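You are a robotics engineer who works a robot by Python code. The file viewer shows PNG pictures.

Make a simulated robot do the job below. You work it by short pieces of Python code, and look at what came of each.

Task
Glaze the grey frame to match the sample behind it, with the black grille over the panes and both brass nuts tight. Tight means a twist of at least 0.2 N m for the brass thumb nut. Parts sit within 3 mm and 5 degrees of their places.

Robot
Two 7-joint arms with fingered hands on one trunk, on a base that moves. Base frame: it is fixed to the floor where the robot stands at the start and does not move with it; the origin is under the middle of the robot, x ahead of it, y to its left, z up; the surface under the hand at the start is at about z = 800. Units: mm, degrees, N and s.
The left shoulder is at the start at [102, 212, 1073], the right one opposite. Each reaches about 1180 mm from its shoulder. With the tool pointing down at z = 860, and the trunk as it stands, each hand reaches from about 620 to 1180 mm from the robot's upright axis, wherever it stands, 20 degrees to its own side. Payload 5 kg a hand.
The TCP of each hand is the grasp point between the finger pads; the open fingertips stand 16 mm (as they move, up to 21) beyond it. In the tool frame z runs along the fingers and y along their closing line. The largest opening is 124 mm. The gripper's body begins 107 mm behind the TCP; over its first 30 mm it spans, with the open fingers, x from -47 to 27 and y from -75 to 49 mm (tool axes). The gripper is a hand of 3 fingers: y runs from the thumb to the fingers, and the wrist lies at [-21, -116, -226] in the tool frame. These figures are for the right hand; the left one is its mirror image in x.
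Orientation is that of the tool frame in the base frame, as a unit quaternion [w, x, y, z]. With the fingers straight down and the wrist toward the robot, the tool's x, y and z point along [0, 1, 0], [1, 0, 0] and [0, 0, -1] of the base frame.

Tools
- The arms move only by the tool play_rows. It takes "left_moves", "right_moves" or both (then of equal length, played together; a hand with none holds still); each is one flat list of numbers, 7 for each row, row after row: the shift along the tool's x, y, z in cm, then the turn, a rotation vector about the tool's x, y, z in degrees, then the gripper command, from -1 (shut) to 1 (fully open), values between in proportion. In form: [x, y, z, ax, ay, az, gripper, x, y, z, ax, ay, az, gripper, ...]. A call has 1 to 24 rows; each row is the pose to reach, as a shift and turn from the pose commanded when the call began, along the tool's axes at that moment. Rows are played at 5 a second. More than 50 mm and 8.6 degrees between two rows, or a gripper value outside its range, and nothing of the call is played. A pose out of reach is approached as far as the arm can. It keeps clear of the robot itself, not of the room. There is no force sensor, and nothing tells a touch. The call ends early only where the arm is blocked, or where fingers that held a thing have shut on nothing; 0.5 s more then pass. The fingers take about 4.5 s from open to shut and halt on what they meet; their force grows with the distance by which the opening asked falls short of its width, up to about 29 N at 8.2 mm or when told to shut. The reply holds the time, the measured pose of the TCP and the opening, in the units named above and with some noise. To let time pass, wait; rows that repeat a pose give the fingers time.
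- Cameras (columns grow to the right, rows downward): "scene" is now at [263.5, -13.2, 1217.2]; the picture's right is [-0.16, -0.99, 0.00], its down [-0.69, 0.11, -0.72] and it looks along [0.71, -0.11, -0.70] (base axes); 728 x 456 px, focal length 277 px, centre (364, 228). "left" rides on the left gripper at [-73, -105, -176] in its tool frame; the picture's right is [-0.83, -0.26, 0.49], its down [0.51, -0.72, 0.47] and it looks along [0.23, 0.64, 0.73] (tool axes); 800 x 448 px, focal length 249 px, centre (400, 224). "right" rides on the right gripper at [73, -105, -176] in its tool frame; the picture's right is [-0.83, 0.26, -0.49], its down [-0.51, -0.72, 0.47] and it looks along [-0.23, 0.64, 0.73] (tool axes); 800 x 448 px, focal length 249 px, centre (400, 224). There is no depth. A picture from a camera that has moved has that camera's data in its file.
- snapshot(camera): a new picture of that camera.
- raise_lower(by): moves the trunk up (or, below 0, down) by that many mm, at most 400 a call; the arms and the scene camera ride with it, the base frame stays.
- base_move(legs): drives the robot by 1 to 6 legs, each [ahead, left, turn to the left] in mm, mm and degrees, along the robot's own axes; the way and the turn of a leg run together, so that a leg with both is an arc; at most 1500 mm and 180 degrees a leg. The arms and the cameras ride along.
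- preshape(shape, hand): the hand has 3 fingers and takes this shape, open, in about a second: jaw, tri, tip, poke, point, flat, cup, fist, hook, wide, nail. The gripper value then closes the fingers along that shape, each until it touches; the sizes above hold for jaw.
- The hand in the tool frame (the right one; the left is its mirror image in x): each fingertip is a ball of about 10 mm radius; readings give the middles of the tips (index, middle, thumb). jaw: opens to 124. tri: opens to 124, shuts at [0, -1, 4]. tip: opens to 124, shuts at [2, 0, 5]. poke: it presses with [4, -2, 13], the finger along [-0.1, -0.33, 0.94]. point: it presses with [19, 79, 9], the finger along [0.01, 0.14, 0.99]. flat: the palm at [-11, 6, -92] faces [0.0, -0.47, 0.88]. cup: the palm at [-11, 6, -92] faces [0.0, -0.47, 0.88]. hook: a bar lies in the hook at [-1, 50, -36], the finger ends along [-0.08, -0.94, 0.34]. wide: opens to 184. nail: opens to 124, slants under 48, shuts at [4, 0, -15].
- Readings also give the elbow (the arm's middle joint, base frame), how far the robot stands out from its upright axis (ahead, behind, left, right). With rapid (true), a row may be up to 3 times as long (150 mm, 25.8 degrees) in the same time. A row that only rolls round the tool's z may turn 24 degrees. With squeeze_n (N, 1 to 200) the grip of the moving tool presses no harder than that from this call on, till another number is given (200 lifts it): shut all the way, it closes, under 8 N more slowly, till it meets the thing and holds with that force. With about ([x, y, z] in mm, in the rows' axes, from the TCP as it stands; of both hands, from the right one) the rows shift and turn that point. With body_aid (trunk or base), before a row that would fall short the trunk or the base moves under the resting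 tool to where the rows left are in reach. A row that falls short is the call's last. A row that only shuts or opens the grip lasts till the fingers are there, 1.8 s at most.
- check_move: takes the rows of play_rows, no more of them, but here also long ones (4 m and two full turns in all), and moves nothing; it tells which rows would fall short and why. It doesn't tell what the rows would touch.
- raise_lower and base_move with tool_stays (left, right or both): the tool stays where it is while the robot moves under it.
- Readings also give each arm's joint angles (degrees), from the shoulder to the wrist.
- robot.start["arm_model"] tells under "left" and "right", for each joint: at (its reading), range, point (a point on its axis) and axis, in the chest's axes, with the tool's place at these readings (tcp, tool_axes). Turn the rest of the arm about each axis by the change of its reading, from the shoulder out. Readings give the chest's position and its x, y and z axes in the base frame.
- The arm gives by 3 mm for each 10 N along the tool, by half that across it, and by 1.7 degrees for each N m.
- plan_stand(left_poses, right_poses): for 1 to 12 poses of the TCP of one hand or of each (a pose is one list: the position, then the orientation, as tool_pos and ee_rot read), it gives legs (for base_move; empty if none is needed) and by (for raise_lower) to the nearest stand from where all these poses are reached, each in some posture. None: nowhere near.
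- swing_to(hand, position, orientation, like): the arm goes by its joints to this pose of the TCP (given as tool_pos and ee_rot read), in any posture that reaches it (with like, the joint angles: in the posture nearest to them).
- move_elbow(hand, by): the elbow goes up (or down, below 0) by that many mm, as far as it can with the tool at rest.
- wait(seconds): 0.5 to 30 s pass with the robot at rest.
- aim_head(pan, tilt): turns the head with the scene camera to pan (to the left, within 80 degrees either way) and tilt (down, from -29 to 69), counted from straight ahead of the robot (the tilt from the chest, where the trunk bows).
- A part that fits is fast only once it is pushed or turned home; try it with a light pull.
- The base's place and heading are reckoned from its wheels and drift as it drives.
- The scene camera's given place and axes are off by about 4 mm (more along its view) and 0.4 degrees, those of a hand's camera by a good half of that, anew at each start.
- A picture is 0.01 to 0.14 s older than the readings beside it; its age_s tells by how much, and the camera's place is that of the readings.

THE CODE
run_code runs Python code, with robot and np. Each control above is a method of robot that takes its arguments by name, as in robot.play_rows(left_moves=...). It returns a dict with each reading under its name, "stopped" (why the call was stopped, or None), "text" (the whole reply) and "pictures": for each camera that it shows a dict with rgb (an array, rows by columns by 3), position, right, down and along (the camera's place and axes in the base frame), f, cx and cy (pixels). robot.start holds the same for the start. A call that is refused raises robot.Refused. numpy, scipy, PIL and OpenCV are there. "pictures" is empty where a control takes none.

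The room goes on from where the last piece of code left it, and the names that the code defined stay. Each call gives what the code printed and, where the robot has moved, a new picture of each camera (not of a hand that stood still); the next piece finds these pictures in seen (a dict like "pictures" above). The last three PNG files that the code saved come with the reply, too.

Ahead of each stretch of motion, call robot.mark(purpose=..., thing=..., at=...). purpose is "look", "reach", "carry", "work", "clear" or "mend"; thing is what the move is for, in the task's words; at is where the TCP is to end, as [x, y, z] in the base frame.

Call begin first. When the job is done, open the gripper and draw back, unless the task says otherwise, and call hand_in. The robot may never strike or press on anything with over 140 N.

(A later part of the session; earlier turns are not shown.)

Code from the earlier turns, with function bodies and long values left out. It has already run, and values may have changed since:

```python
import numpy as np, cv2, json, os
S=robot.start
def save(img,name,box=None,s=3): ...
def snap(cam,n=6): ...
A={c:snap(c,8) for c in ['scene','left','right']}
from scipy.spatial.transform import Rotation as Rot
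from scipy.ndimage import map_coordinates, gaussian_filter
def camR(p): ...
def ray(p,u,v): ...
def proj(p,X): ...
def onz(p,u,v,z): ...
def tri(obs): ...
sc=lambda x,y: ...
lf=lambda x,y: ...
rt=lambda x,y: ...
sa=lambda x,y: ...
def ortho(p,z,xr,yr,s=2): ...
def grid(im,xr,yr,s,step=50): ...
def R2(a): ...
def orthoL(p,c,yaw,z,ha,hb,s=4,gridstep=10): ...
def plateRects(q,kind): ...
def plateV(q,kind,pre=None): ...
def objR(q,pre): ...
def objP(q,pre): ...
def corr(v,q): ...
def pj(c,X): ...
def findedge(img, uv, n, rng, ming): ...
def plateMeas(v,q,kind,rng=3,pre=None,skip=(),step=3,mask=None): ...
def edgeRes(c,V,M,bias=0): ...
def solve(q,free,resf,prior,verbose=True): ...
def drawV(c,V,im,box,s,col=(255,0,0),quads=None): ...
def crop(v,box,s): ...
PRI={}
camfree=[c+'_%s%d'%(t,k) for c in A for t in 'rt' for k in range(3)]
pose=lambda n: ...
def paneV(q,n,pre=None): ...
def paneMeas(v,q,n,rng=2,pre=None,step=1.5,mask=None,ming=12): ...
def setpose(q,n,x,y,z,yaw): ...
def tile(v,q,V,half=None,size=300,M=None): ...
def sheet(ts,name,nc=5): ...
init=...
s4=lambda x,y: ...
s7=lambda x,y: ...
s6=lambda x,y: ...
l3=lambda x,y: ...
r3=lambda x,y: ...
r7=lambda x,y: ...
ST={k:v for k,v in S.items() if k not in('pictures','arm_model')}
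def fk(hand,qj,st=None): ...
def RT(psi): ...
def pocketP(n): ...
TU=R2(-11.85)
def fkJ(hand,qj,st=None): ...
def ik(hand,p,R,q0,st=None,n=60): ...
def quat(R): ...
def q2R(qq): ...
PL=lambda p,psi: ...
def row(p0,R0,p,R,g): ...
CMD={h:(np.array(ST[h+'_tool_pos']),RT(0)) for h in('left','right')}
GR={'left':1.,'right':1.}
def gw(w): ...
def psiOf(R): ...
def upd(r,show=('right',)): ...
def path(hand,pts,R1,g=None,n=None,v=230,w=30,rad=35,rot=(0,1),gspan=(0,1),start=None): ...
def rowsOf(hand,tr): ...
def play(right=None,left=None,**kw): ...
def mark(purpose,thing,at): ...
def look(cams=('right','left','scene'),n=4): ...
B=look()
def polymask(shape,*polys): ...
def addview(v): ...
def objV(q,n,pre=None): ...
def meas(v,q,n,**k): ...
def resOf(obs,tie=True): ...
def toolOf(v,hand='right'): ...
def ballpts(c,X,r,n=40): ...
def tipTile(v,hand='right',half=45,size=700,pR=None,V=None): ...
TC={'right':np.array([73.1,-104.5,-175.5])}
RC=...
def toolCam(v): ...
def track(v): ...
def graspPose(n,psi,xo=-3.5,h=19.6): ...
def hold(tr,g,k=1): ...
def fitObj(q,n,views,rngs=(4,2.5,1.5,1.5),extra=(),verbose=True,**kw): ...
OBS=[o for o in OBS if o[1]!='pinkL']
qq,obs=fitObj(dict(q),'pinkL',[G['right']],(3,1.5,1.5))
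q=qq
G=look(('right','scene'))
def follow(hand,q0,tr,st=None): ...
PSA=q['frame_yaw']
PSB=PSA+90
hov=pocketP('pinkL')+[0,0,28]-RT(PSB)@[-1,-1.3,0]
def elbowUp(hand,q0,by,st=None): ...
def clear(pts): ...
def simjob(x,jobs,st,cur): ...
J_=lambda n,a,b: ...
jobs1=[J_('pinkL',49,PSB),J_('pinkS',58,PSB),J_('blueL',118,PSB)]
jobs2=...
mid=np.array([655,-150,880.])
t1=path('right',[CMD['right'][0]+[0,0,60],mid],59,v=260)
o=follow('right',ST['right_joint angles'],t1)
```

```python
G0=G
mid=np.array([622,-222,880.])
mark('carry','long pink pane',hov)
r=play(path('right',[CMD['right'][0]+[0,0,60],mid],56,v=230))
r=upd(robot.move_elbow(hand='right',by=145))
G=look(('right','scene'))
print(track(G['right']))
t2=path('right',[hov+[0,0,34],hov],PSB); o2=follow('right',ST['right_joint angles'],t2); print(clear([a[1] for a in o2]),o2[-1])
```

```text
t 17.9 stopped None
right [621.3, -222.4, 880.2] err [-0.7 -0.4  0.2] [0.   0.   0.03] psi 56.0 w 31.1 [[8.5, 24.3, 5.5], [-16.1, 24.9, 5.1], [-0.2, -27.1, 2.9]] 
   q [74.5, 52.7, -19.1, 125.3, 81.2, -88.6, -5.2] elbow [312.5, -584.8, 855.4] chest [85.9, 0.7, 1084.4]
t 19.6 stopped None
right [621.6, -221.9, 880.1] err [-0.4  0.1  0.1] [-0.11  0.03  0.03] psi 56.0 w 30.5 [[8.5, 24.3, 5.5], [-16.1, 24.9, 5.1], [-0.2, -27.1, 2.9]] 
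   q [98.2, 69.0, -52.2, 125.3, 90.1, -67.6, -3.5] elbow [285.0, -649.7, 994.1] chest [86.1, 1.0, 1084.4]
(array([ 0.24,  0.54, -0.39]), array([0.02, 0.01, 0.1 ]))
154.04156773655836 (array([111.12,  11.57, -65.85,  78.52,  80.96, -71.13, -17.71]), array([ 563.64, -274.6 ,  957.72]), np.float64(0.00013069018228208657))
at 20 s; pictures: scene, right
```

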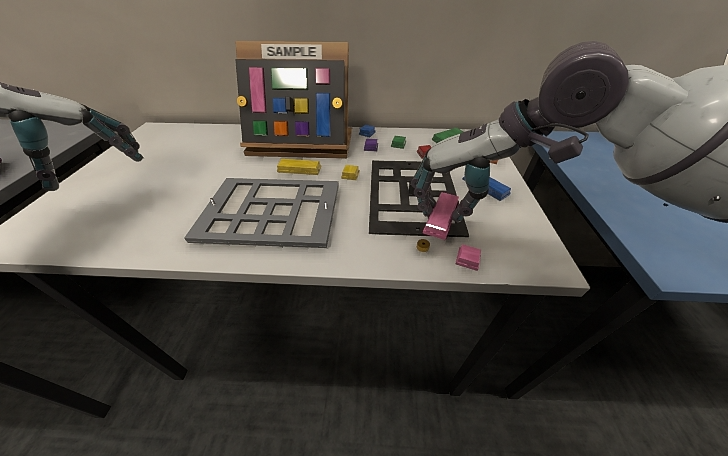

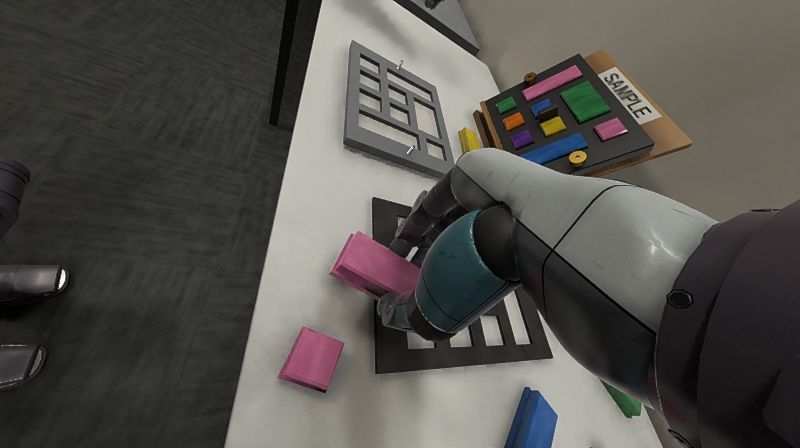

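```python
G1=G
r=play(t2)
H=look()
def handCaps(v,hand='right'):
    st=v['st']; p,R=toolOf(v,hand); t=np.array(st[hand+'_fingertips']); sx=np.array([1 if hand=='right' else -1,1,1]); caps=[]
    for k in (0,1):
        pip=np.array([t[k][0],22+t[k][1]*.6,-45]); dip=t[k]+[0,(45-t[k][1])*.45,-20]
        caps+=[(t[k],dip,11),(dip,pip,13),(pip,np.array([t[k][0],15,-95]),14)]
    ip=t[2]+[0,-20 if t[2][1]>-50 else -5,-17 if t[2][1]>-50 else -27]
    caps+=[(t[2],ip,12),(ip,np.array([0,-60,-55]),16),(np.array([0,-60,-55]),np.array([0,-50,-110]),24),(np.array([-5,10,-105])*sx,np.array([-10,-70,-165])*sx,38),(np.array([-10,-70,-165])*sx,np.array([-21,-116,-226])*sx,45)]
    if v['cam']!=hand: caps.append((np.array([73,-105,-176])*sx,np.array([0,-90,-185]),30))
    return [(R@a+p,R@b+p,r) for a,b,r in caps]
def handMask(v,hand='right',grow=1.5):
    c=corr(v,q); m=np.zeros(v['rgb'].shape[:2],np.uint8); caps=handCaps(v,hand)
    if v['cam']==hand:
        caps=caps[:7]
        pm=polymask((448,800),[(448,170),(462,145),(800,145),(800,448),(600,448),(500,320),(445,348),(410,342),(385,333),(374,315),(376,296),(388,287),(412,287),(419,255),(440,222)])
        m[pm if hand=='right' else pm[:,::-1]]=1
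    else:
        pts=fk(hand,v['st'][hand+'_joint angles'],v['st'])[2]; caps+=[(pts[5],pts[4],62),(pts[4],pts[3],85)]
    for a,b,r in caps:
        for t in np.linspace(0,1,12):
            X=a*(1-t)+b*t
            if (X-c['position'])@c['along']<r*1.5: continue
            cv2.fillConvexPoly(m,np.round(ballpts(c,X,r+grow,16)-.5).astype(np.int32),1)
    return m>0
def hullMask(v,V,grow=2):
    m=np.zeros(v['rgb'].shape[:2],np.uint8); c=corr(v,q)
    if ((V-c['position'])@c['along']).min()<20: return m>0
    cv2.fillConvexPoly(m,cv2.convexHull(np.round(pj(c,V)-.5).astype(np.int32)),1)
    return cv2.dilate(m,np.ones((2*grow+1,)*2,np.uint8))>0
def addview(v,sr=.1,stt=.6):
    for k in range(3):
        for s,sd in(('_jr%d',sr),('_jt%d',stt)):
            key=v['id']+s%k; q.setdefault(key,0); PRI[key]=(0,sd)
    return [v['id']+s%k for s in('_jr%d','_jt%d') for k in range(3)]
def setT(q,n,p,R):
    yaw=np.degrees(np.arctan2(R[1,0],R[0,0])); rv=Rot.from_matrix(R2(yaw).T@R).as_rotvec(degrees=True)
    setpose(q,n,*p,yaw+rv[2]); q[n+'_rx'],q[n+'_ry']=rv[:2]
PLACED=[]
def register(V,held=None,objs=('frame',),rngs=(2,1.5),verbose=True,sr=.1,stt=.6):
    global q
    allobs=[]
    for v in V.values():
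        jf=addview(v,sr,stt); v['hmask']=handMask(v)|handMask(v,'left'); v['mask']=v['hmask']; m=v['hmask'].copy()
        for n in PLACED+([held] if held else []): m|=hullMask(v,objV(q,n)[(4 if n in PLACED else 0):],3)
        for rg in rngs:
            obs=[(v,n,meas(v,q,n,rng=rg,mask=m,**({'skip':PLACED} if n=='frame' else {}))) for n in objs]
            q=solve(q,jf,resOf(obs,False),PRI,False)
        if verbose: print('reg',v['id'],[len(o[2]) for o in obs],np.array([q[k] for k in jf]),'mad %.2f'%(np.median(abs(resOf(obs,False)(q)))*.5))
        allobs+=obs
    return allobs
def inHand(n,v):
    p,R=toolCam(v); return R.T@(objP(q,n)-p),R.T@objR(q,n)
def fromHand(n,IH,pR): setT(q,n,pR[0]+pR[1]@IH[0],pR[1]@IH[1])
def report(n):
    d=objR(q,'frame').T@(objP(q,n)-pocketP(n)); dy=(q[n+'_yaw']-q['frame_yaw']+45)%90-45
    tilt=objR(q,'frame').T@objR(q,n)[:,2]
    print(n,'off pocket (a,b,z)',d,'yaw %.2f'%dy,'normal lean (a,b) deg',np.degrees(tilt[:2])); return d,dy
IH=inHand('pinkL',G0['right']); print(IH[0])
fromHand('pinkL',IH,toolCam(H['right']))
ro=register(H,'pinkL')
q,obs=fitObj(q,'pinkL',list(H.values()),(3,2,1.5),('_z','_rx','_ry'))
report('pinkL'); print(inHand('pinkL',H['right'])[0],track(H['right']))
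sheet([tile(v,q,objV(q,n),M=M,size=500) for v,n,M in obs+ro],'a.png',3)
```

```text
Traceback (most recent call last):
  File "code26", line 3, in <module>
    r=play(t2)
  File "code12", line 36, in play
    r=robot.play_rows(**{h+'_moves':rowsOf(h,t) for h,t in tr.items()},**kw)
Refused: row 5 steps farther than a row can; nothing moved
at 20 s; pictures: scene
```

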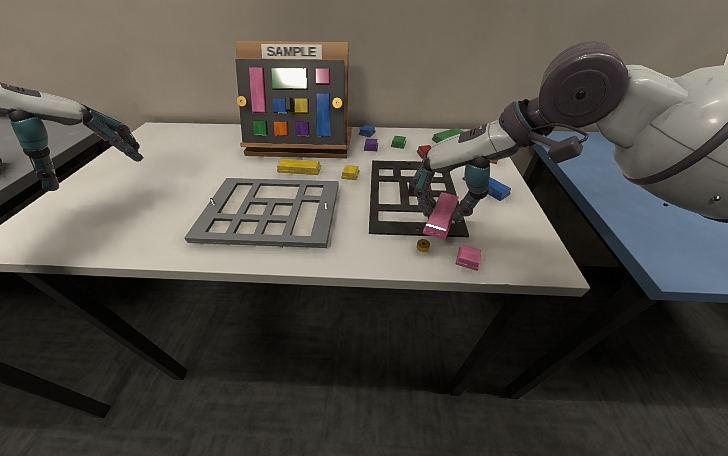

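```python
def path(hand,pts,R1,g=None,n=None,smax=46,amax=8.0,rad=35,rot=(0,1),gspan=(0,1),start=None):
    p0,R0=start[:2] if start else CMD[hand]; g0=start[2] if start else GR[hand]; g=g0 if g is None else g
    if np.isscalar(R1): R1=RT(R1)
    P=[np.array(p0,float)]+[np.array(p,float) for p in pts]; D=[P[0]]
    for i in range(1,len(P)-1):
        a,b=P[i-1]-P[i],P[i+1]-P[i]; la,lb=np.linalg.norm(a),np.linalg.norm(b)
        ra=min(rad*(1 if i==1 else 2),la*(.65 if i==1 else .5)); rb=min(rad*(1 if i==len(P)-2 else 2),lb*(.65 if i==len(P)-2 else .5))
        D+=[P[i]+a/la*ra*(1-t)**2+b/lb*rb*t*t for t in np.linspace(0,1,15)]
    D=np.array(D+[P[-1]]); s=np.r_[0,np.cumsum(np.linalg.norm(np.diff(D,axis=0)*[1,1,1.4],axis=1))]+np.arange(len(D))*1e-9
    rv=Rot.from_matrix(R0.T@R1).as_rotvec()
    for n in range(n or 3,40):
        tt=(np.arange(n)+.5); ramp=min(3.5,n/2); vel=np.minimum(1,np.minimum(tt,n-tt)/ramp); U=np.cumsum(vel)/vel.sum(); out=[]
        for t,u in zip(np.arange(1,n+1)/n,U):
            p=np.array([np.interp(u*s[-1],s,D[:,k]) for k in range(3)])
            ur=np.clip((u-rot[0])/(rot[1]-rot[0]),0,1); ug=np.clip((t-gspan[0])/(gspan[1]-gspan[0]),0,1)
            out.append((p,R0@Rot.from_rotvec(rv*ur).as_matrix(),g0+(g-g0)*ug))
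        al=[(p0,R0)]+out
        if all(np.linalg.norm(a[0]-b[0])<=smax and Rot.from_matrix(a[1].T@b[1]).magnitude()<=np.radians(amax) for a,b in zip(al,al[1:])): break
    return out
def handCaps(v,hand='right'):
    st=v['st']; p,R=toolOf(v,hand); t=np.array(st[hand+'_fingertips']); sx=np.array([1 if hand=='right' else -1,1,1]); caps=[]
    for k in (0,1):
        pip=np.array([t[k][0],22+t[k][1]*.6,-45]); dip=t[k]+[0,(45-t[k][1])*.45,-20]
        caps+=[(t[k],dip,11),(dip,pip,13),(pip,np.array([t[k][0],15,-95]),14)]
    ip=t[2]+[0,-20 if t[2][1]>-50 else -5,-17 if t[2][1]>-50 else -27]
    caps+=[(t[2],ip,12),(ip,np.array([0,-60,-55]),16),(np.array([0,-60,-55]),np.array([0,-50,-110]),24),(np.array([-5,10,-105])*sx,np.array([-10,-70,-165])*sx,38),(np.array([-10,-70,-165])*sx,np.array([-21,-116,-226])*sx,45)]
    if v['cam']!=hand: caps.append((np.array([73,-105,-176])*sx,np.array([0,-90,-185]),30))
    return [(R@a+p,R@b+p,r) for a,b,r in caps]
def handMask(v,hand='right',grow=1.5):
    c=corr(v,q); m=np.zeros(v['rgb'].shape[:2],np.uint8); caps=handCaps(v,hand)
    if v['cam']==hand:
        caps=caps[:7]
        pm=polymask((448,800),[(448,170),(462,145),(800,145),(800,448),(600,448),(500,320),(445,348),(410,342),(385,333),(374,315),(376,296),(388,287),(412,287),(419,255),(440,222)])
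        m[pm if hand=='right' else pm[:,::-1]]=1
    else:
        pts=fk(hand,v['st'][hand+'_joint angles'],v['st'])[2]; caps+=[(pts[5],pts[4],62),(pts[4],pts[3],85)]
    for a,b,r in caps:
        for t in np.linspace(0,1,12):
            X=a*(1-t)+b*t
            if (X-c['position'])@c['along']<r*1.5: continue
            cv2.fillConvexPoly(m,np.round(ballpts(c,X,r+grow,16)-.5).astype(np.int32),1)
    return m>0
def hullMask(v,V,grow=2):
    m=np.zeros(v['rgb'].shape[:2],np.uint8); c=corr(v,q)
    if ((V-c['position'])@c['along']).min()<20: return m>0
    cv2.fillConvexPoly(m,cv2.convexHull(np.round(pj(c,V)-.5).astype(np.int32)),1)
    return cv2.dilate(m,np.ones((2*grow+1,)*2,np.uint8))>0
def addview(v,sr=.1,stt=.6):
    for k in range(3):
        for s,sd in(('_jr%d',sr),('_jt%d',stt)):
            key=v['id']+s%k; q.setdefault(key,0); PRI[key]=(0,sd)
    return [v['id']+s%k for s in('_jr%d','_jt%d') for k in range(3)]
def setT(q,n,p,R):
    yaw=np.degrees(np.arctan2(R[1,0],R[0,0])); rv=Rot.from_matrix(R2(yaw).T@R).as_rotvec(degrees=True)
    setpose(q,n,*p,yaw+rv[2]); q[n+'_rx'],q[n+'_ry']=rv[:2]
PLACED=[]
def register(V,held=None,objs=('frame',),rngs=(2,1.5),verbose=True,sr=.1,stt=.6):
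    global q
    allobs=[]
    for v in V.values():
        jf=addview(v,sr,stt); v['hmask']=handMask(v)|handMask(v,'left'); v['mask']=v['hmask']; m=v['hmask'].copy()
        for n in PLACED+([held] if held else []): m|=hullMask(v,objV(q,n)[(4 if n in PLACED else 0):],3)
        for rg in rngs:
            obs=[(v,n,meas(v,q,n,rng=rg,mask=m,**({'skip':PLACED} if n=='frame' else {}))) for n in objs]
            q=solve(q,jf,resOf(obs,False),PRI,False)
        if verbose: print('reg',v['id'],[len(o[2]) for o in obs],np.array([q[k] for k in jf]),'mad %.2f'%(np.median(abs(resOf(obs,False)(q)))*.5))
        allobs+=obs
    return allobs
def inHand(n,v):
    p,R=toolCam(v); return R.T@(objP(q,n)-p),R.T@objR(q,n)
def fromHand(n,IH,pR): setT(q,n,pR[0]+pR[1]@IH[0],pR[1]@IH[1])
def report(n):
    d=objR(q,'frame').T@(objP(q,n)-pocketP(n)); dy=(q[n+'_yaw']-q['frame_yaw']+45)%90-45
    tilt=objR(q,'frame').T@objR(q,n)[:,2]
    print(n,'off pocket (a,b,z)',d,'yaw %.2f'%dy,'normal lean (a,b) deg',np.degrees(tilt[:2])); return d,dy
r=play(path('right',[hov+[0,0,34],hov],PSB))
H=look()
IH=inHand('pinkL',G0['right']); print(IH[0])
fromHand('pinkL',IH,toolCam(H['right']))
ro=register(H,'pinkL')
q,obs=fitObj(q,'pinkL',list(H.values()),(3,2,1.5),('_z','_rx','_ry'))
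report('pinkL'); print(inHand('pinkL',H['right'])[0],track(H['right']))
sheet([tile(v,q,objV(q,n),M=M,size=500) for v,n,M in obs+ro],'a.png',3)
```

```text
t 23.2 stopped None
right [803.3, 199.1, 845.5] err [-1.44  0.17 -0.52] [ 0.11 -0.01  0.22] psi 78.4 w 30.5 [[8.5, 24.3, 5.5], [-16.1, 24.9, 5.1], [-0.2, -27.1, 2.9]] 
   q [110.9, 11.4, -65.6, 78.3, 80.8, -71.2, -18.0] elbow [563.4, -273.1, 957.5] chest [86.0, 1.1, 1084.9]
[-3.28 -1.64 17.92]
reg V6right [636] [ 0.07  0.07 -0.03 -1.07 -1.65 -0.79] mad 0.15
reg V6left [499] [-0.11 -0.03  0.07  1.18 -0.74 -0.29] mad 0.09
reg V6scene [285] [-0.   -0.   -0.01 -0.03 -0.01 -0.08] mad 0.14
pinkL_x=808.532±0.12, pinkL_y=197.047±0.28, pinkL_yaw=-11.892±0.27, pinkL_z=825.222±0.23, pinkL_rx=-2.349±1.19, pinkL_ry=1.965±0.33
[('V6right', 62, 0.47), ('V6left', 48, 0.38), ('V6scene', 26, 0.7)]
pinkL off pocket (a,b,z) [3.1  0.24 7.2 ] yaw -0.08 normal lean (a,b) deg [1.97 2.35]
[-2.58 -2.25 19.29] (array([ 1.71,  0.82, -1.51]), array([ 0.09, -0.05,  0.16]))
at 23 s; pictures: scene, right, a.png
```

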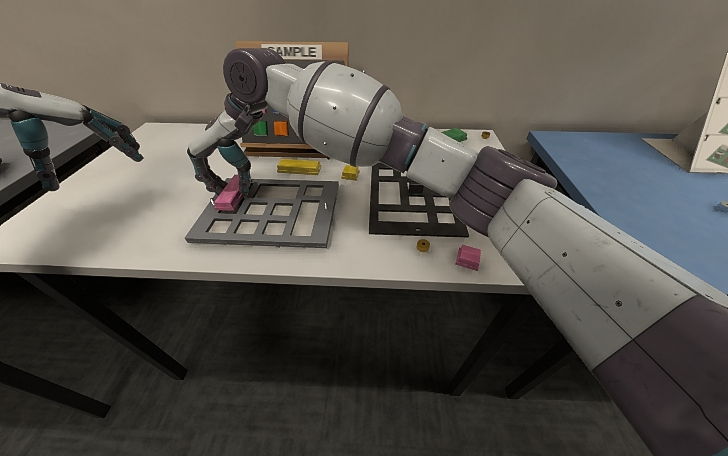

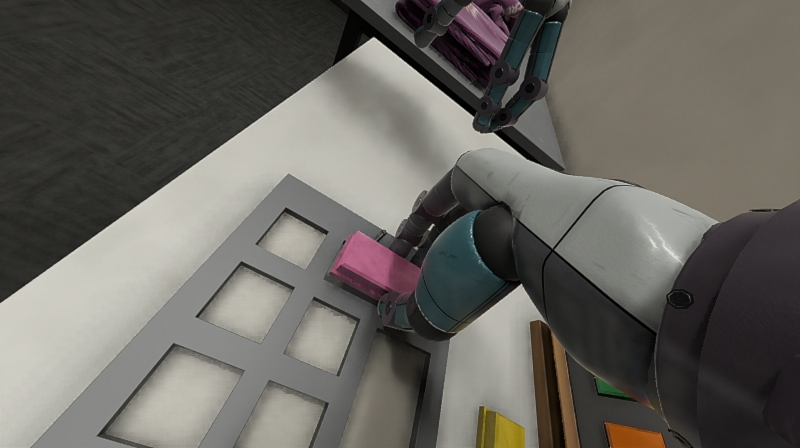

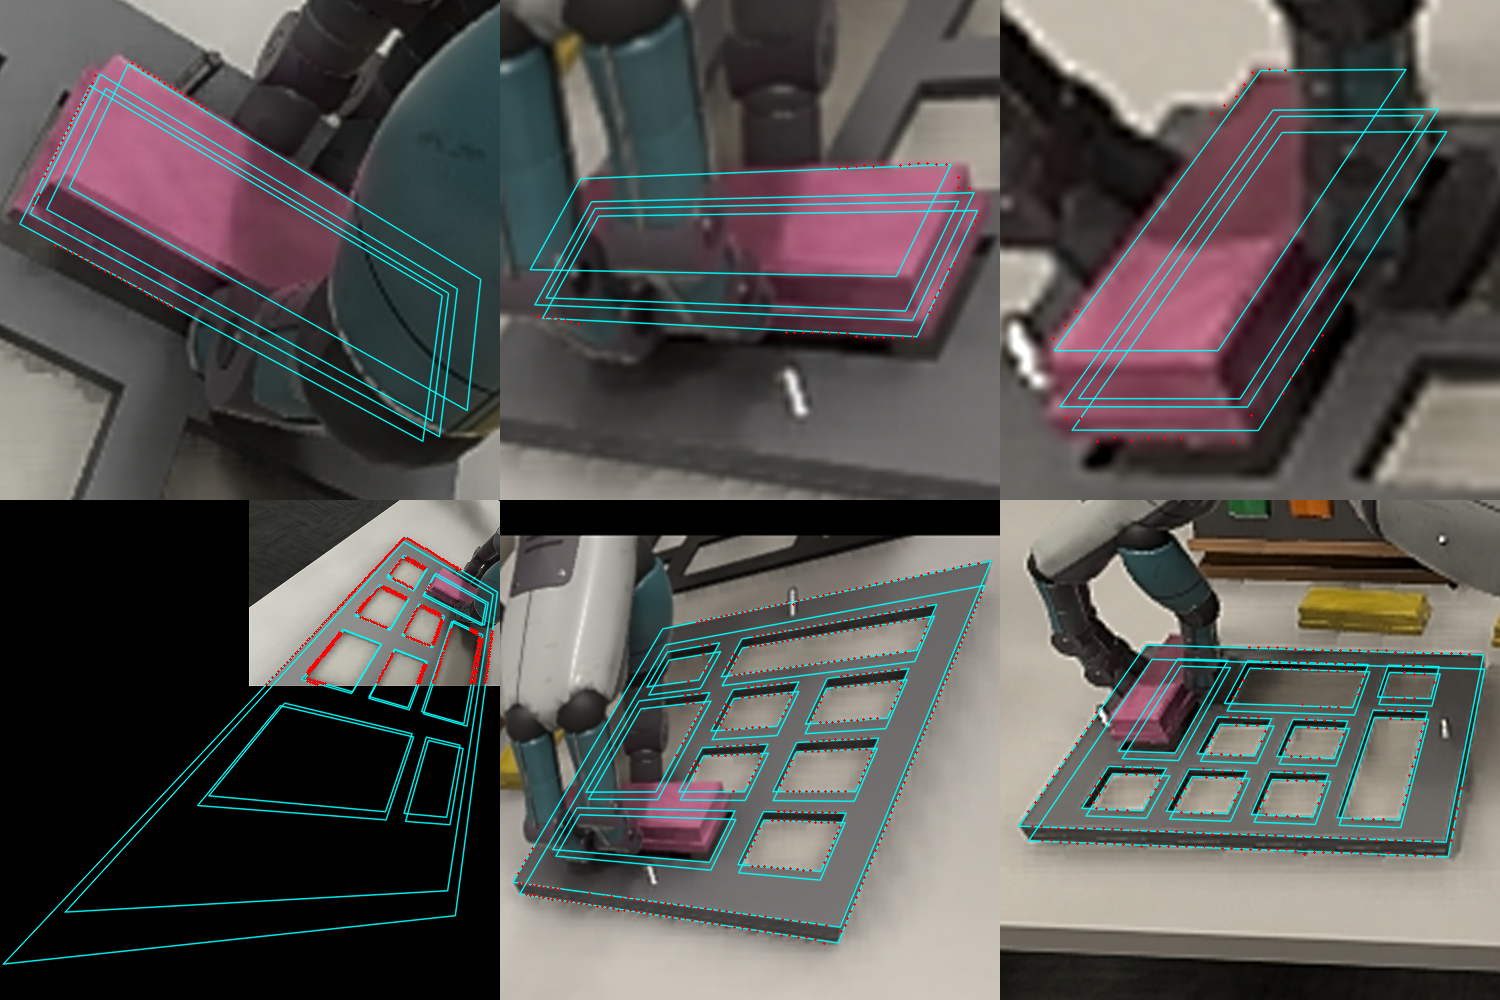

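```python
def satImg(v,n):
    key='sat_'+n
    if key not in v:
        c=corr(A['scene'],q); d=COL[n]-COL[n].mean(); d/=np.linalg.norm(d)
        im=gaussian_filter(v['rgbf'],(.5,.5,0)); s=(im@d)/(im.mean(2)+12); ref=(COL[n]@d)/(COL[n].mean()+12)
        v[key]=np.repeat((np.clip(s/ref,0,.85)*150)[...,None],3,2)
    return v[key]
COL={}
for n in init:
    uv=(np.array(init[n][0])/3).astype(int); COL[n]=A['right']['rgbf'][uv[1]-1:uv[1]+2,uv[0]-1:uv[0]+2].mean((0,1))
def meas(v,q,n,sat=False,**k):
    if n in('frame','grille'): return plateMeas(v,q,n,**k)
    if sat: v=dict(v,rgbf=satImg(v,n))
    return paneMeas(v,q,n,**k)
def fuse(v):
    h=v['cam']
    if h=='scene' or 'raw' in v: return v
    v['raw']={k:v[k] for k in('position','right','down','along')}
    p1,R1=toolCam(v); p2,R2_=toolOf(v,h)
    p=.25*p1+.75*p2; R=Rot.from_matrix([R1,R2_]).mean().as_matrix(); M=R@RC[h]
    v.update(position=p+R@TC[h],right=M[:,0],down=M[:,1],along=M[:,2],R0=M); return v
_look=look
def look(cams=('right','left','scene'),n=3):
    V=_look(cams,n)
    for v in V.values(): fuse(v)
    return V
for c in A: A[c]['st']=S
HV=[A['left'],A['right'],B['left'],B['right'],G0['right'],G1['right'],H['right'],H['left']]
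JF=[]
for v in HV: fuse(v); JF+=addview(v,.08,.5)
def fitPane(n,views,extra=('_z','_rx','_ry'),coarse=(5,3,2),verbose=True):
    global q
    if coarse: q,obs=fitObj(q,n,views,coarse,[e for e in extra if e=='_z'],False,sat=True)
    q,obs=fitObj(q,n,views,(1.5,1.25),extra,verbose)
    return obs
new=[o for o in ro if o[0]['cam']!='scene']
q=solve(q,JF,resOf(OBS+new),PRI,False)
sv={k:q[k] for k in q if k.startswith('pinkL')}
for V in (G0,G1):
    fromHand('pinkL',IH,toolCam(V['right'])); new+=register({'r':V['right']},'pinkL',('frame','grille','pinkS'),sr=.08,stt=.5)
q.update(sv)
OBS+=new
GLOB=camfree+pose('frame')+pose('grille')+['pg','gg','fth','pd','gth','tz','c1','c2','h1','h2','pb']
q=solve(q,GLOB+JF+[n+s for n in init if n!='pinkL' for s in('_x','_y','_yaw')],resOf(OBS),PRI)
for n in init:
    if n!='pinkL': q[n+'_z']=q['tz']
ro=register(H,'pinkL')
q['pinkL_rx']=0;q['pinkL_ry']=0
obs=fitPane('pinkL',list(H.values()))
report('pinkL'); print(inHand('pinkL',H['right'])[0],track(H['right']))
sheet([tile(v,q,objV(q,n),M=M,size=500) for v,n,M in obs],'a.png',3)
```

```text
reg V4right [328, 136, 93] [ 0.01 -0.02 -0.04  0.08 -0.94  0.14] mad 0.10
reg V5right [426, 121, 152] [ 0.03 -0.02 -0.07 -0.36 -1.15  0.44] mad 0.12
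scene_r0=-0.431±0.03, scene_r1=-0.221±0.05, scene_r2=-0.127±0.04, scene_t0=4.563±0.70, scene_t1=1.037±1.04, scene_t2=-2.273±1.06, left_r0=0.054±0.05, left_r1=0.052±0.06, left_r2=-0.231±0.06, left_t0=-0.579±0.80, left_t1=-1.876±0.79, left_t2=-1.397±1.13, right_r0=0.144±0.04, right_r1=0.062±0.04, right_r2=-0.011±0.05, right_t0=-1.371±0.77, right_t1=1.228±0.76, right_t2=1.051±1.10, frame_x=760.503±0.44, frame_y=117.776±0.49, frame_z=817.429±1.38, frame_yaw=-11.813±0.05, grille_x=776.229±0.48, grille_y=-219.081±0.50, grille_z=805.013±1.38, grille_yaw=78.464±0.05, pg=-0.094±0.02, gg=-1.972±0.05, fth=14.496±0.08, pd=7.449±0.05, gth=4.753±0.13, tz=800.988±1.39, c1=0.921±0.05, c2=3.598±0.06, h1=6.667±0.27, h2=18.923±0.14, pb=0.053±0.03, Aleft_jr0=0.070±0.05, Aleft_jr1=0.049±0.05, Aleft_jr2=-0.039±0.05, Aleft_jt0=-0.092±0.42, Aleft_jt1=0.328±0.38, Aleft_jt2=-0.157±0.39, Aright_jr0=0.031±0.04, Aright_jr1=0.014±0.04, Aright_jr2=-0.001±0.04, Aright_jt0=-0.521±0.39, Aright_jt1=0.041±0.42, Aright_jt2=-0.002±0.36, V1left_jr0=-0.011±0.05, V1left_jr1=-0.015±0.05, V1left_jr2=-0.015±0.05, V1left_jt0=-0.295±0.38, V1left_jt1=0.068±0.34, V1left_jt2=0.167±0.36, V1right_jr0=-0.011±0.04, V1right_jr1=-0.037±0.04, V1right_jr2=0.081±0.04, V1right_jt0=0.141±0.32, V1right_jt1=0.200±0.28, V1right_jt2=0.252±0.36, V4right_jr0=-0.001±0.04, V4right_jr1=-0.034±0.05, V4right_jr2=-0.018±0.04, V4right_jt0=0.157±0.30, V4right_jt1=-0.182±0.27, V4right_jt2=-0.141±0.34, V5right_jr0=-0.005±0.04, V5right_jr1=-0.036±0.05, V5right_jr2=-0.038±0.04, V5right_jt0=-0.274±0.30, V5right_jt1=-0.283±0.28, V5right_jt2=-0.105±0.27, V6right_jr0=0.014±0.05, V6right_jr1=0.105±0.05, V6right_jr2=-0.025±0.05, V6right_jt0=0.379±0.37, V6right_jt1=0.329±0.33, V6right_jt2=0.032±0.33, V6left_jr0=-0.049±0.05, V6left_jr1=-0.024±0.06, V6left_jr2=0.008±0.05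, V6left_jt0=0.336±0.39, V6left_jt1=-0.558±0.34, V6left_jt2=-0.057±0.38, pinkS_x=560.194±0.49, pinkS_y=-265.036±0.45, pinkS_yaw=-31.885±0.14, blueL_x=774.718±0.58, blueL_y=-406.208±0.52, blueL_yaw=28.064±0.20, orangeS_x=897.079±0.67, orangeS_y=-482.729±0.62, orangeS_yaw=-38.727±0.92, greenL_x=1026.951±0.59, greenL_y=-409.511±0.65, greenL_yaw=20.562±0.15, redS_x=950.492±0.53, redS_y=-306.980±0.60, redS_yaw=4.006±0.37, greenS_x=1020.049±0.53, greenS_y=-243.308±0.62, greenS_yaw=-25.022±0.46, purpleS_x=1015.396±0.50, purpleS_y=-156.742±0.61, purpleS_yaw=-14.155±0.49, blueS_x=1109.055±0.63, blueS_y=-160.353±0.72, blueS_yaw=52.486±1.31, yellowS_x=878.864±0.46, yellowS_y=-77.848±0.54, yellowS_yaw=-20.325±0.34, yellowL_x=927.419±0.45, yellowL_y=56.312±0.56, yellowL_yaw=74.511±0.13
reg V6right [635] [ 0.02  0.12 -0.03  0.32  0.33  0.03] mad 0.15
reg V6left [499] [-0.06 -0.03  0.01  0.37 -0.6  -0.13] mad 0.09
reg V6scene [287] [-0.01 -0.   -0.01 -0.02 -0.06 -0.05] mad 0.14
pinkL_x=806.567±0.11, pinkL_y=197.432±0.23, pinkL_yaw=-12.018±0.23, pinkL_z=824.762±0.22, pinkL_rx=-1.523±0.87, pinkL_ry=1.916±0.30
[('V6right', 72, 0.34), ('V6left', 53, 0.38), ('V6scene', 33, 0.44)]
pinkL off pocket (a,b,z) [-0.22  0.4   7.33] yaw -0.20 normal lean (a,b) deg [1.92 1.52]
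[-2.8  -1.33 20.49] (array([-0.65,  0.34, -0.77]), array([ 0.1 , -0.03,  0.19]))
at 23 s; pictures: a.png
```

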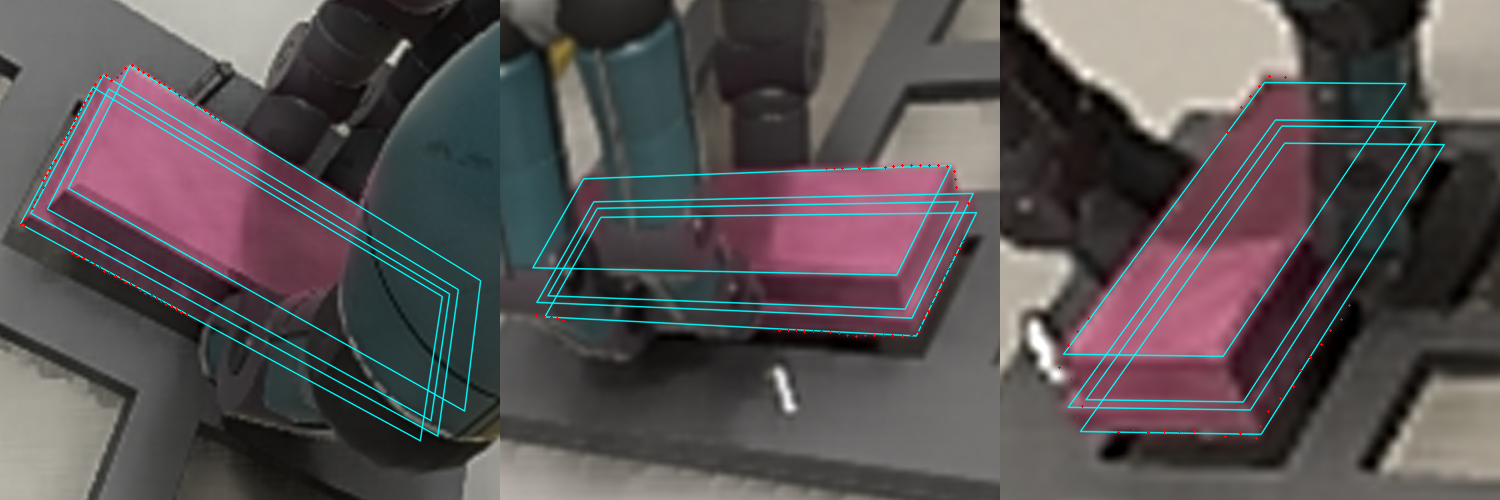

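```python
def seatPose(n,depth=5.0,level=.7,dxy=(0,0)):
    d=objR(q,'frame').T@(objP(q,n)-pocketP(n)); dy=(q[n+'_yaw']-q['frame_yaw']+45)%90-45
    nz=objR(q,n)[:,2]; dR=R2(-dy)@Rot.from_rotvec(np.cross(nz,[0,0,1])*level).as_matrix()
    tgt=pocketP(n)+objR(q,'frame')@[dxy[0],dxy[1],-depth]
    p,R=CMD['right']; return tgt+dR@(p-objP(q,n)),dR@R
IH=inHand('pinkL',H['right'])
sp,sR=seatPose('pinkL')
mark('carry','long pink pane',sp)
r=play(path('right',[sp],sR,n=4,rot=(0,.5)))
K=look()
fromHand('pinkL',IH,toolCam(K['right']))
ro=register(K,'pinkL'); report('pinkL')
sheet([tile(v,q,objV(q,'pinkL'),size=500) for v in K.values()]+[tile(v,q,objV(q,'pinkL')[[0,14,2,12]]*1,size=500,half=int(np.ptp(pj(corr(v,q),objV(q,'pinkL')),axis=0).max()/2+6)) for v in K.values()],'a.png',3)
```

```text
t 24.3 stopped None
right [803.1, 198.4, 834.7] err [-1.2   0.2   1.05] [ 0.14  0.29 -0.09] psi 78.3 w 29.3 [[8.5, 24.3, 5.5], [-15.0, 23.4, 4.7], [-0.7, -26.9, 4.6]] 
   q [109.7, 12.1, -65.8, 79.8, 79.4, -69.5, -18.1] elbow [561.5, -279.7, 950.4] chest [85.7, 1.0, 1085.0]
reg V7right [637] [-0.02  0.13 -0.09 -0.01 -0.17  0.16] mad 0.14
reg V7left [486] [-0.04 -0.03  0.02  0.31 -0.5  -0.  ] mad 0.10
reg V7scene [282] [-0.   -0.   -0.01 -0.02  0.01 -0.05] mad 0.14
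pinkL off pocket (a,b,z) [-0.24 -0.24 -3.07] yaw -0.24 normal lean (a,b) deg [0.85 0.51]
at 24 s; pictures: scene, right, a.png
```

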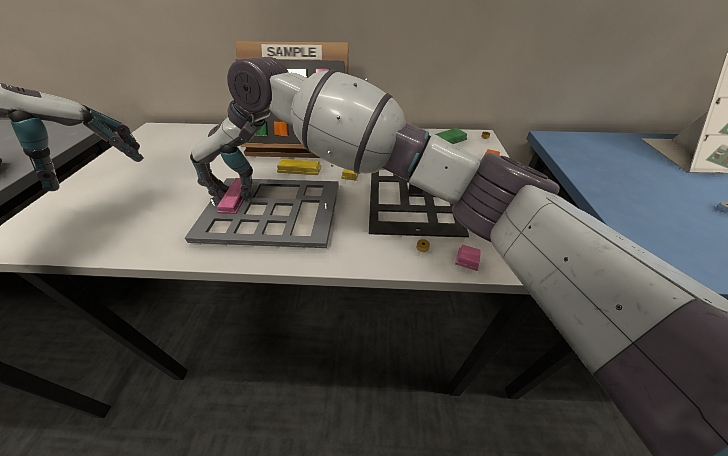

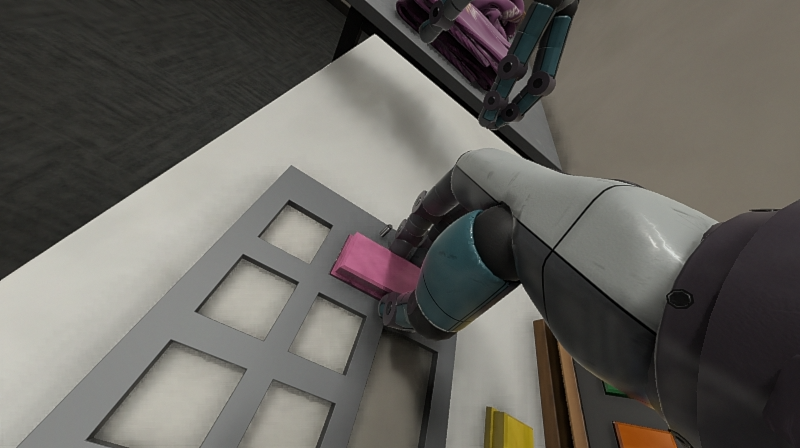

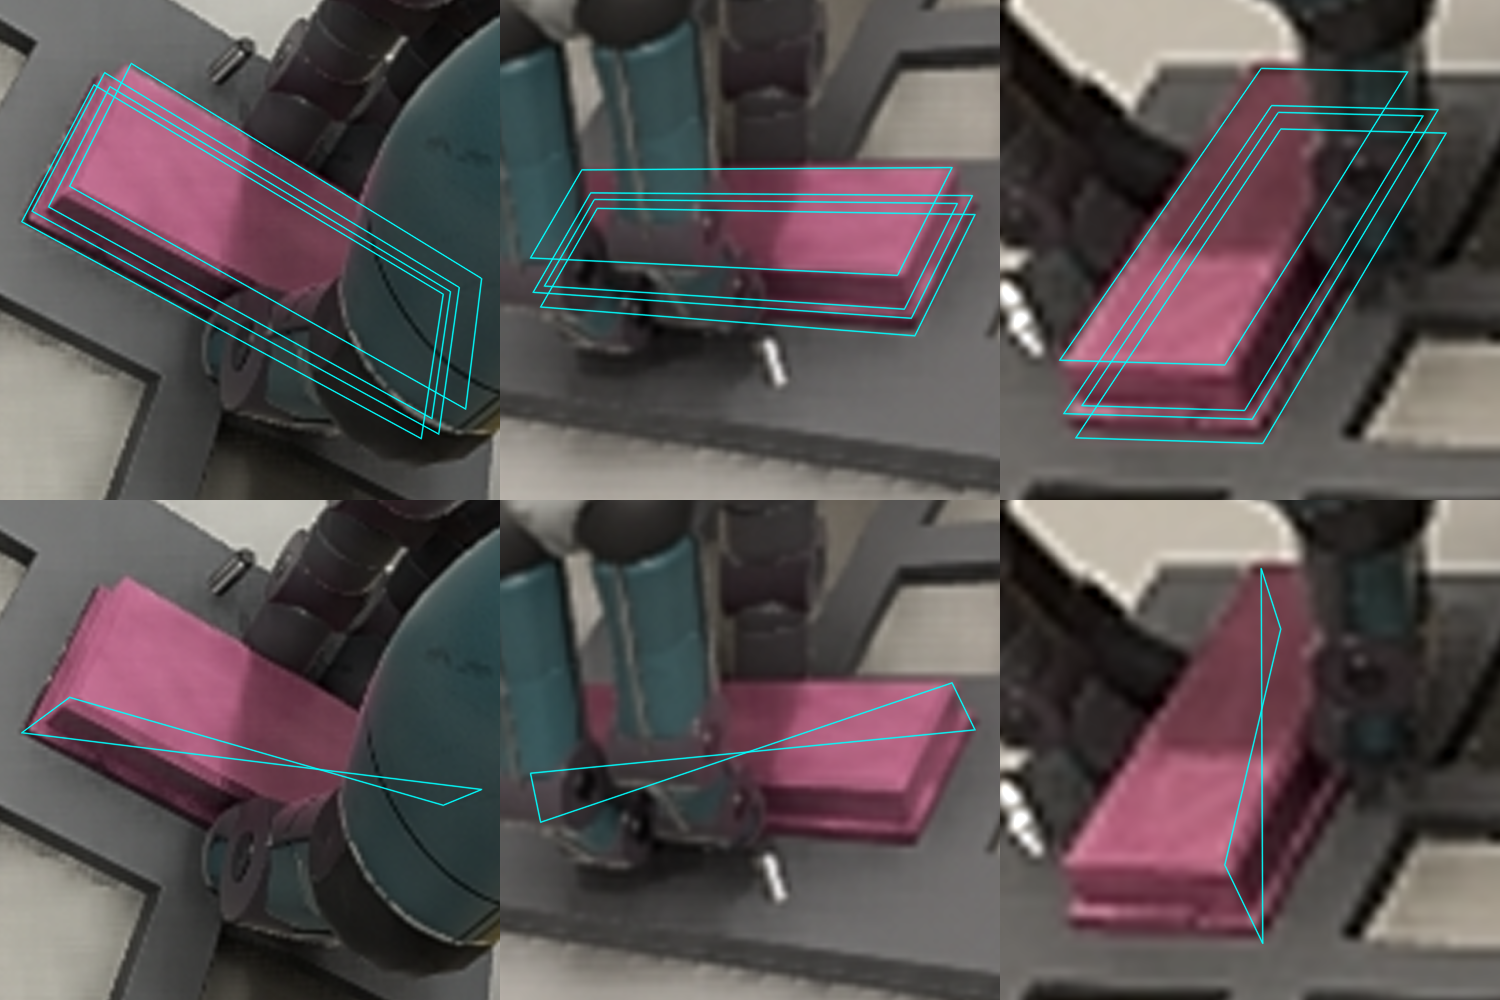

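```python
def topMeas(v,q,n,rng=1.5,mask=None):
    # edges of the top face: against the background, or against the darker side faces
    c=corr(v,q); V=paneV(q,n); img=v['rgbf']; U=pj(c,V); out=[]
    if ((V-c['position'])@c['along']).min()<30: return np.zeros((0,7))
    d=COL[n]-COL[n].mean(); d/=np.linalg.norm(d); g=img@d
    if mask is None: mask=v.get('mask')
    for e in range(4):
        i,j=12+e,12+(e+1)%4; Lp=np.linalg.norm(U[j]-U[i]); N=int(Lp/1.2); tp=(U[j]-U[i])/Lp; nn=np.array([tp[1],-tp[0]])
        if nn@(U[12:].mean(0)-U[i])<0: nn=-nn
        for t in (np.arange(1,N-1)+.5)/max(N,1):
            uv=pj(c,V[i]*(1-t)+V[j]*t)
            if not(7<uv[0]<img.shape[1]-7 and 7<uv[1]<img.shape[0]-7) or (mask is not None and mask[int(uv[1]),int(uv[0])]): continue
            m=findedge(g,uv,nn,rng,4)
            if m is not None: out.append((i,j,t,m[0],m[1],-nn[0],-nn[1]))
    return np.array(out).reshape(-1,7)
def checkSeat(n,V,reg=True,name='a.png'):
    global q
    yaw=q['frame_yaw']+90*np.round((q[n+'_yaw']-q['frame_yaw'])/90)
    setT(q,n,pocketP(n)-[0,0,q['pd']],R2(yaw))
    if n not in PLACED: PLACED.append(n)
    if reg: register(V,verbose=False)
    for rg in (2.5,1.5,1.5):
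        obs=[(v,n,topMeas(v,q,n,rg)) for v in V.values()]
        q=solve(q,pose(n),resOf(obs,False),PRI,False)
    print([(len(o[2]),round(float(np.median(abs(resOf([o],False)(q))))*.5,2)) for o in obs if len(o[2])]); report(n)
    ts=[]
    for v,_,M in obs:
        h=int(np.ptp(pj(corr(v,q),objV(q,n)),axis=0).max()/2+8)
        ts.append(tile(v,q,objV(q,n)[12:],size=420,half=h))
    if name: sheet(ts,name,len(ts))
    return ts
def release(thing,w):
    mark('clear',thing,CMD['right'][0]); return play([(*CMD['right'],gw(w))])
r=release('long pink pane',44)
K=look(); ts=checkSeat('pinkL',K)
```

```text
t 25.8 stopped None
right [803.5, 198.8, 834.4] err [-0.8   0.6   0.75] [0.   0.07 0.02] psi 78.4 w 46.5 [[9.1, 31.5, 4.5], [-15.2, 31.8, 5.0], [-0.1, -34.8, 3.0]] 
   q [109.7, 12.0, -65.8, 79.7, 79.4, -69.5, -18.2] elbow [562.9, -280.6, 946.7] chest [85.6, 1.1, 1085.0]
[(90, 0.44), (62, 0.29), (43, 0.26)]
pinkL off pocket (a,b,z) [-0.98  0.5  -6.2 ] yaw 0.59 normal lean (a,b) deg [0. 0.]
at 26 s; pictures: scene, right, a.png
```

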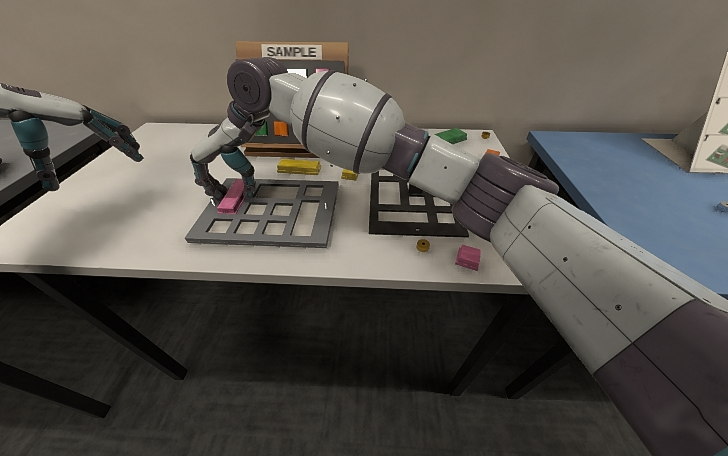

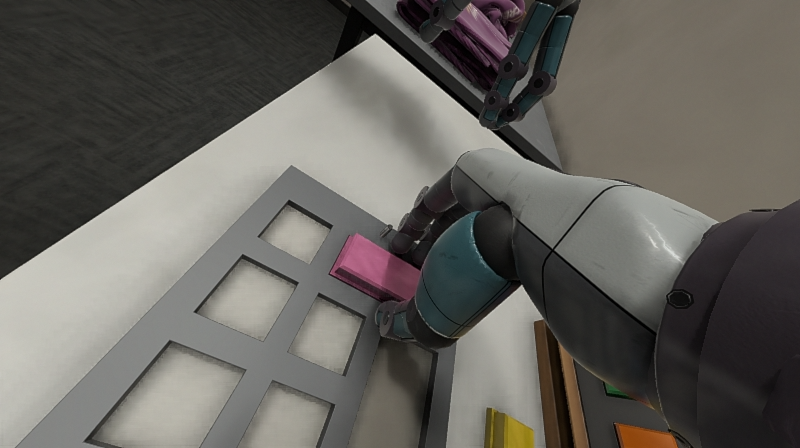

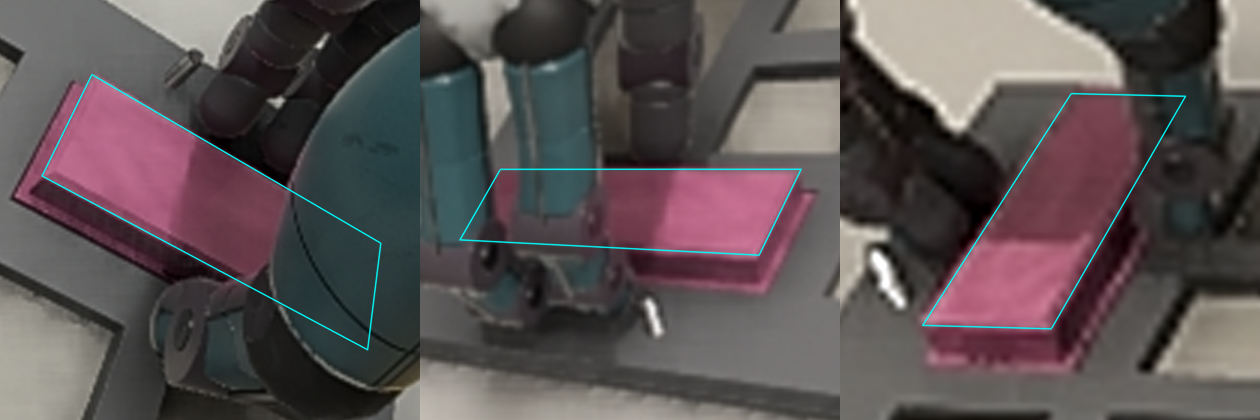

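```python
NAME={'pinkL':'long pink pane','pinkS':'small pink pane','blueL':'long blue pane','blueS':'small blue pane','greenL':'large green pane','greenS':'small green pane','yellowS':'small yellow pane','purpleS':'purple pane','orangeS':'orange pane'}
def safe(tr,hand='right',lim=115):
    o=follow(hand,ST[hand+'_joint angles'],tr); c=clear([a[1] for a in o]); e=max(a[2] for a in o)
    print('rows',len(tr),'elbow clearance %.0f'%c,'ik err %.1f'%e,o[-1][0].round())
    t=robot.check_move(**{hand+'_moves':rowsOf(hand,tr)})['text']
    assert t.startswith('every row'),t
    assert c>lim
    return tr
def locate(n,V,objs=None):
    global q
    for v in V.values():
        v['mask']=handMask(v)
        for m in init:
            if m!=n and m not in PLACED: v['mask']|=hullMask(v,objV(q,m),1)&~hullMask(v,objV(q,n),0)
    old=objP(q,n); q,obs=fitObj(q,n,[V['right']],(3,1.5,1.5)); print('moved',objP(q,n)-old)
    return [tile(v,q,objV(q,n),size=420,M=(obs[0][2] if v['cam']=='right' else None),half=40 if v['cam']=='scene' else 70) for v in V.values() if v['cam']!='left']
def reach(n,psi,w,via=(),xo=-3.5,zt=882,hh=32,**k):
    gp,gR=graspPose(n,psi,xo,20)
    mark('reach',NAME[n],gp); p0=CMD['right'][0]
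    tr=path('right',[[p0[0],p0[1],zt],*via,[gp[0],gp[1],zt],gp+[0,0,hh]],gR,gw(w),**{**dict(rot=(.05,.97),gspan=(.3,.7)),**k})
    play(safe(tr)); V=look(('right','scene')); print(track(V['right']))
    sheet(locate(n,V),'a.png',2); return V
V=reach('pinkS',q['pinkS_yaw']+90,52)
```

```text
rows 17 elbow clearance 148 ik err 0.0 [ 91.  81. -51. 132.  95. -60. -11.]
t 29.6 stopped None
right [558.1, -263.9, 853.4] err [ 0.51 -1.31  0.41] [ 0.08 -0.14  0.2 ] psi 58.3 w 51.0 [[8.8, 35.2, 5.1], [-15.2, 34.6, 4.9], [0.3, -37.5, 3.2]] 
   q [92.2, 81.2, -51.9, 131.8, 95.4, -59.5, -11.0] elbow [197.1, -678.5, 1032.6] chest [85.1, -0.6, 1084.2]
(array([ 0.3 , -0.6 ,  0.46]), array([ 0.1 , -0.12,  0.2 ]))
pinkS_x=560.466±0.13, pinkS_y=-265.062±0.11, pinkS_yaw=-31.865±0.41
[('V9right', 59, 0.39)]
moved [ 0.27 -0.03  0.  ]
at 30 s; pictures: scene, right, a.png
```

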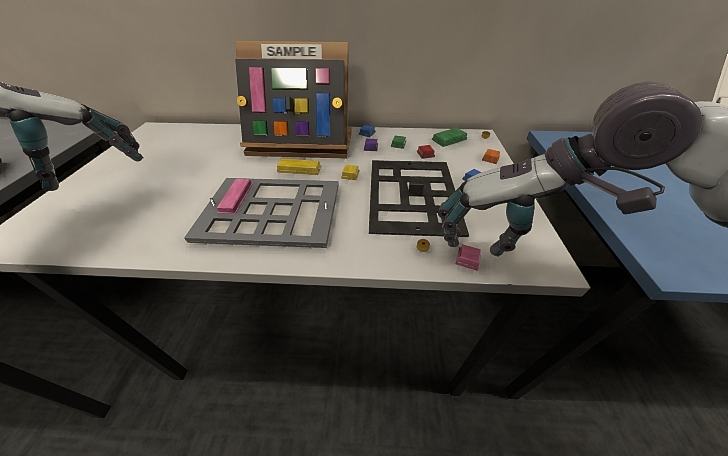

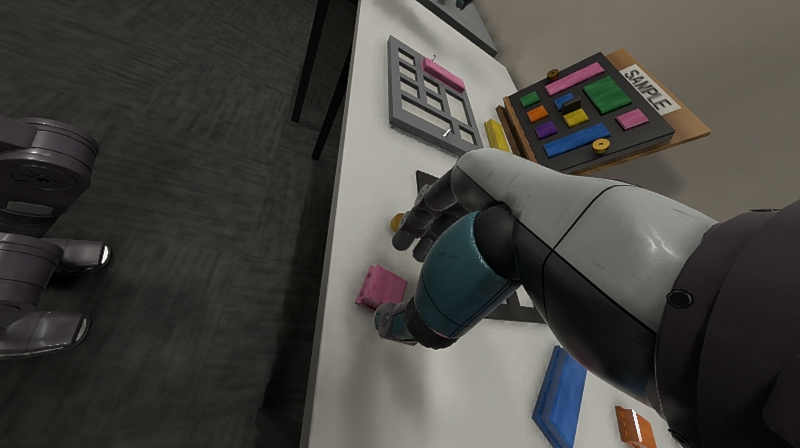

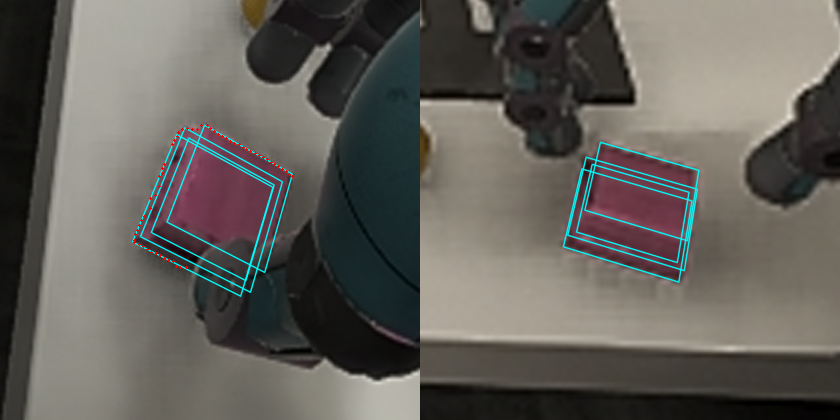

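```python
def grasp(n,V,w=46,xo=-3.5,h=20,sq=10):
    global IH
    psi=psiOf(CMD['right'][1]); psi=q[n+'_yaw']+90*np.round((psi-q[n+'_yaw'])/90)
    gp,gR=graspPose(n,psi,xo,h); gp=gp-track(V['right'])[0]+gR@[0,.5,0]
    play(path('right',[gp],gR,gw(w),n=4))
    assert np.linalg.norm(np.array(ST['right_tool_pos'])-gp)<3.2
    play([(gp,gR,-1)],squeeze_n=sq)
    G=look(('right','scene')); IH=inHand(n,G['right']); print('in hand',IH[0])
    sheet([tipTile(G['scene'],pR=toolCam(G['right']),V=paneV(q,n),size=500,half=35),tipTile(G['right'],half=55,pR=toolCam(G['right']),V=paneV(q,n),size=500)],'a.png',2)
    return G
G=grasp('pinkS',V)
```

```text
t 30.9 stopped None
right [556.8, -261.5, 820.0] err [-1.03  0.09 -0.53] [ 0.08 -0.14  0.18] psi 58.3 w 44.5 [[8.9, 32.8, 4.4], [-15.4, 33.7, 4.8], [0.1, -34.5, 3.6]] 
   q [89.0, 80.9, -53.5, 131.8, 92.0, -56.5, -11.3] elbow [196.3, -679.3, 1024.4] chest [85.2, -0.6, 1084.2]
t 32.3 stopped None
right [556.8, -261.5, 820.0] err [-1.03  0.09 -0.53] [ 0.08 -0.14  0.18] psi 58.3 w 34.1 [[8.9, 24.3, 4.9], [-14.5, 26.1, 4.2], [0.4, -27.4, 2.9]] 
   q [89.0, 81.0, -53.5, 131.8, 92.0, -56.5, -11.3] elbow [196.3, -679.3, 1024.4] chest [85.2, -0.6, 1084.1]
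in hand [-5.04 -1.53 18.79]
at 32 s; pictures: scene, right, a.png
```

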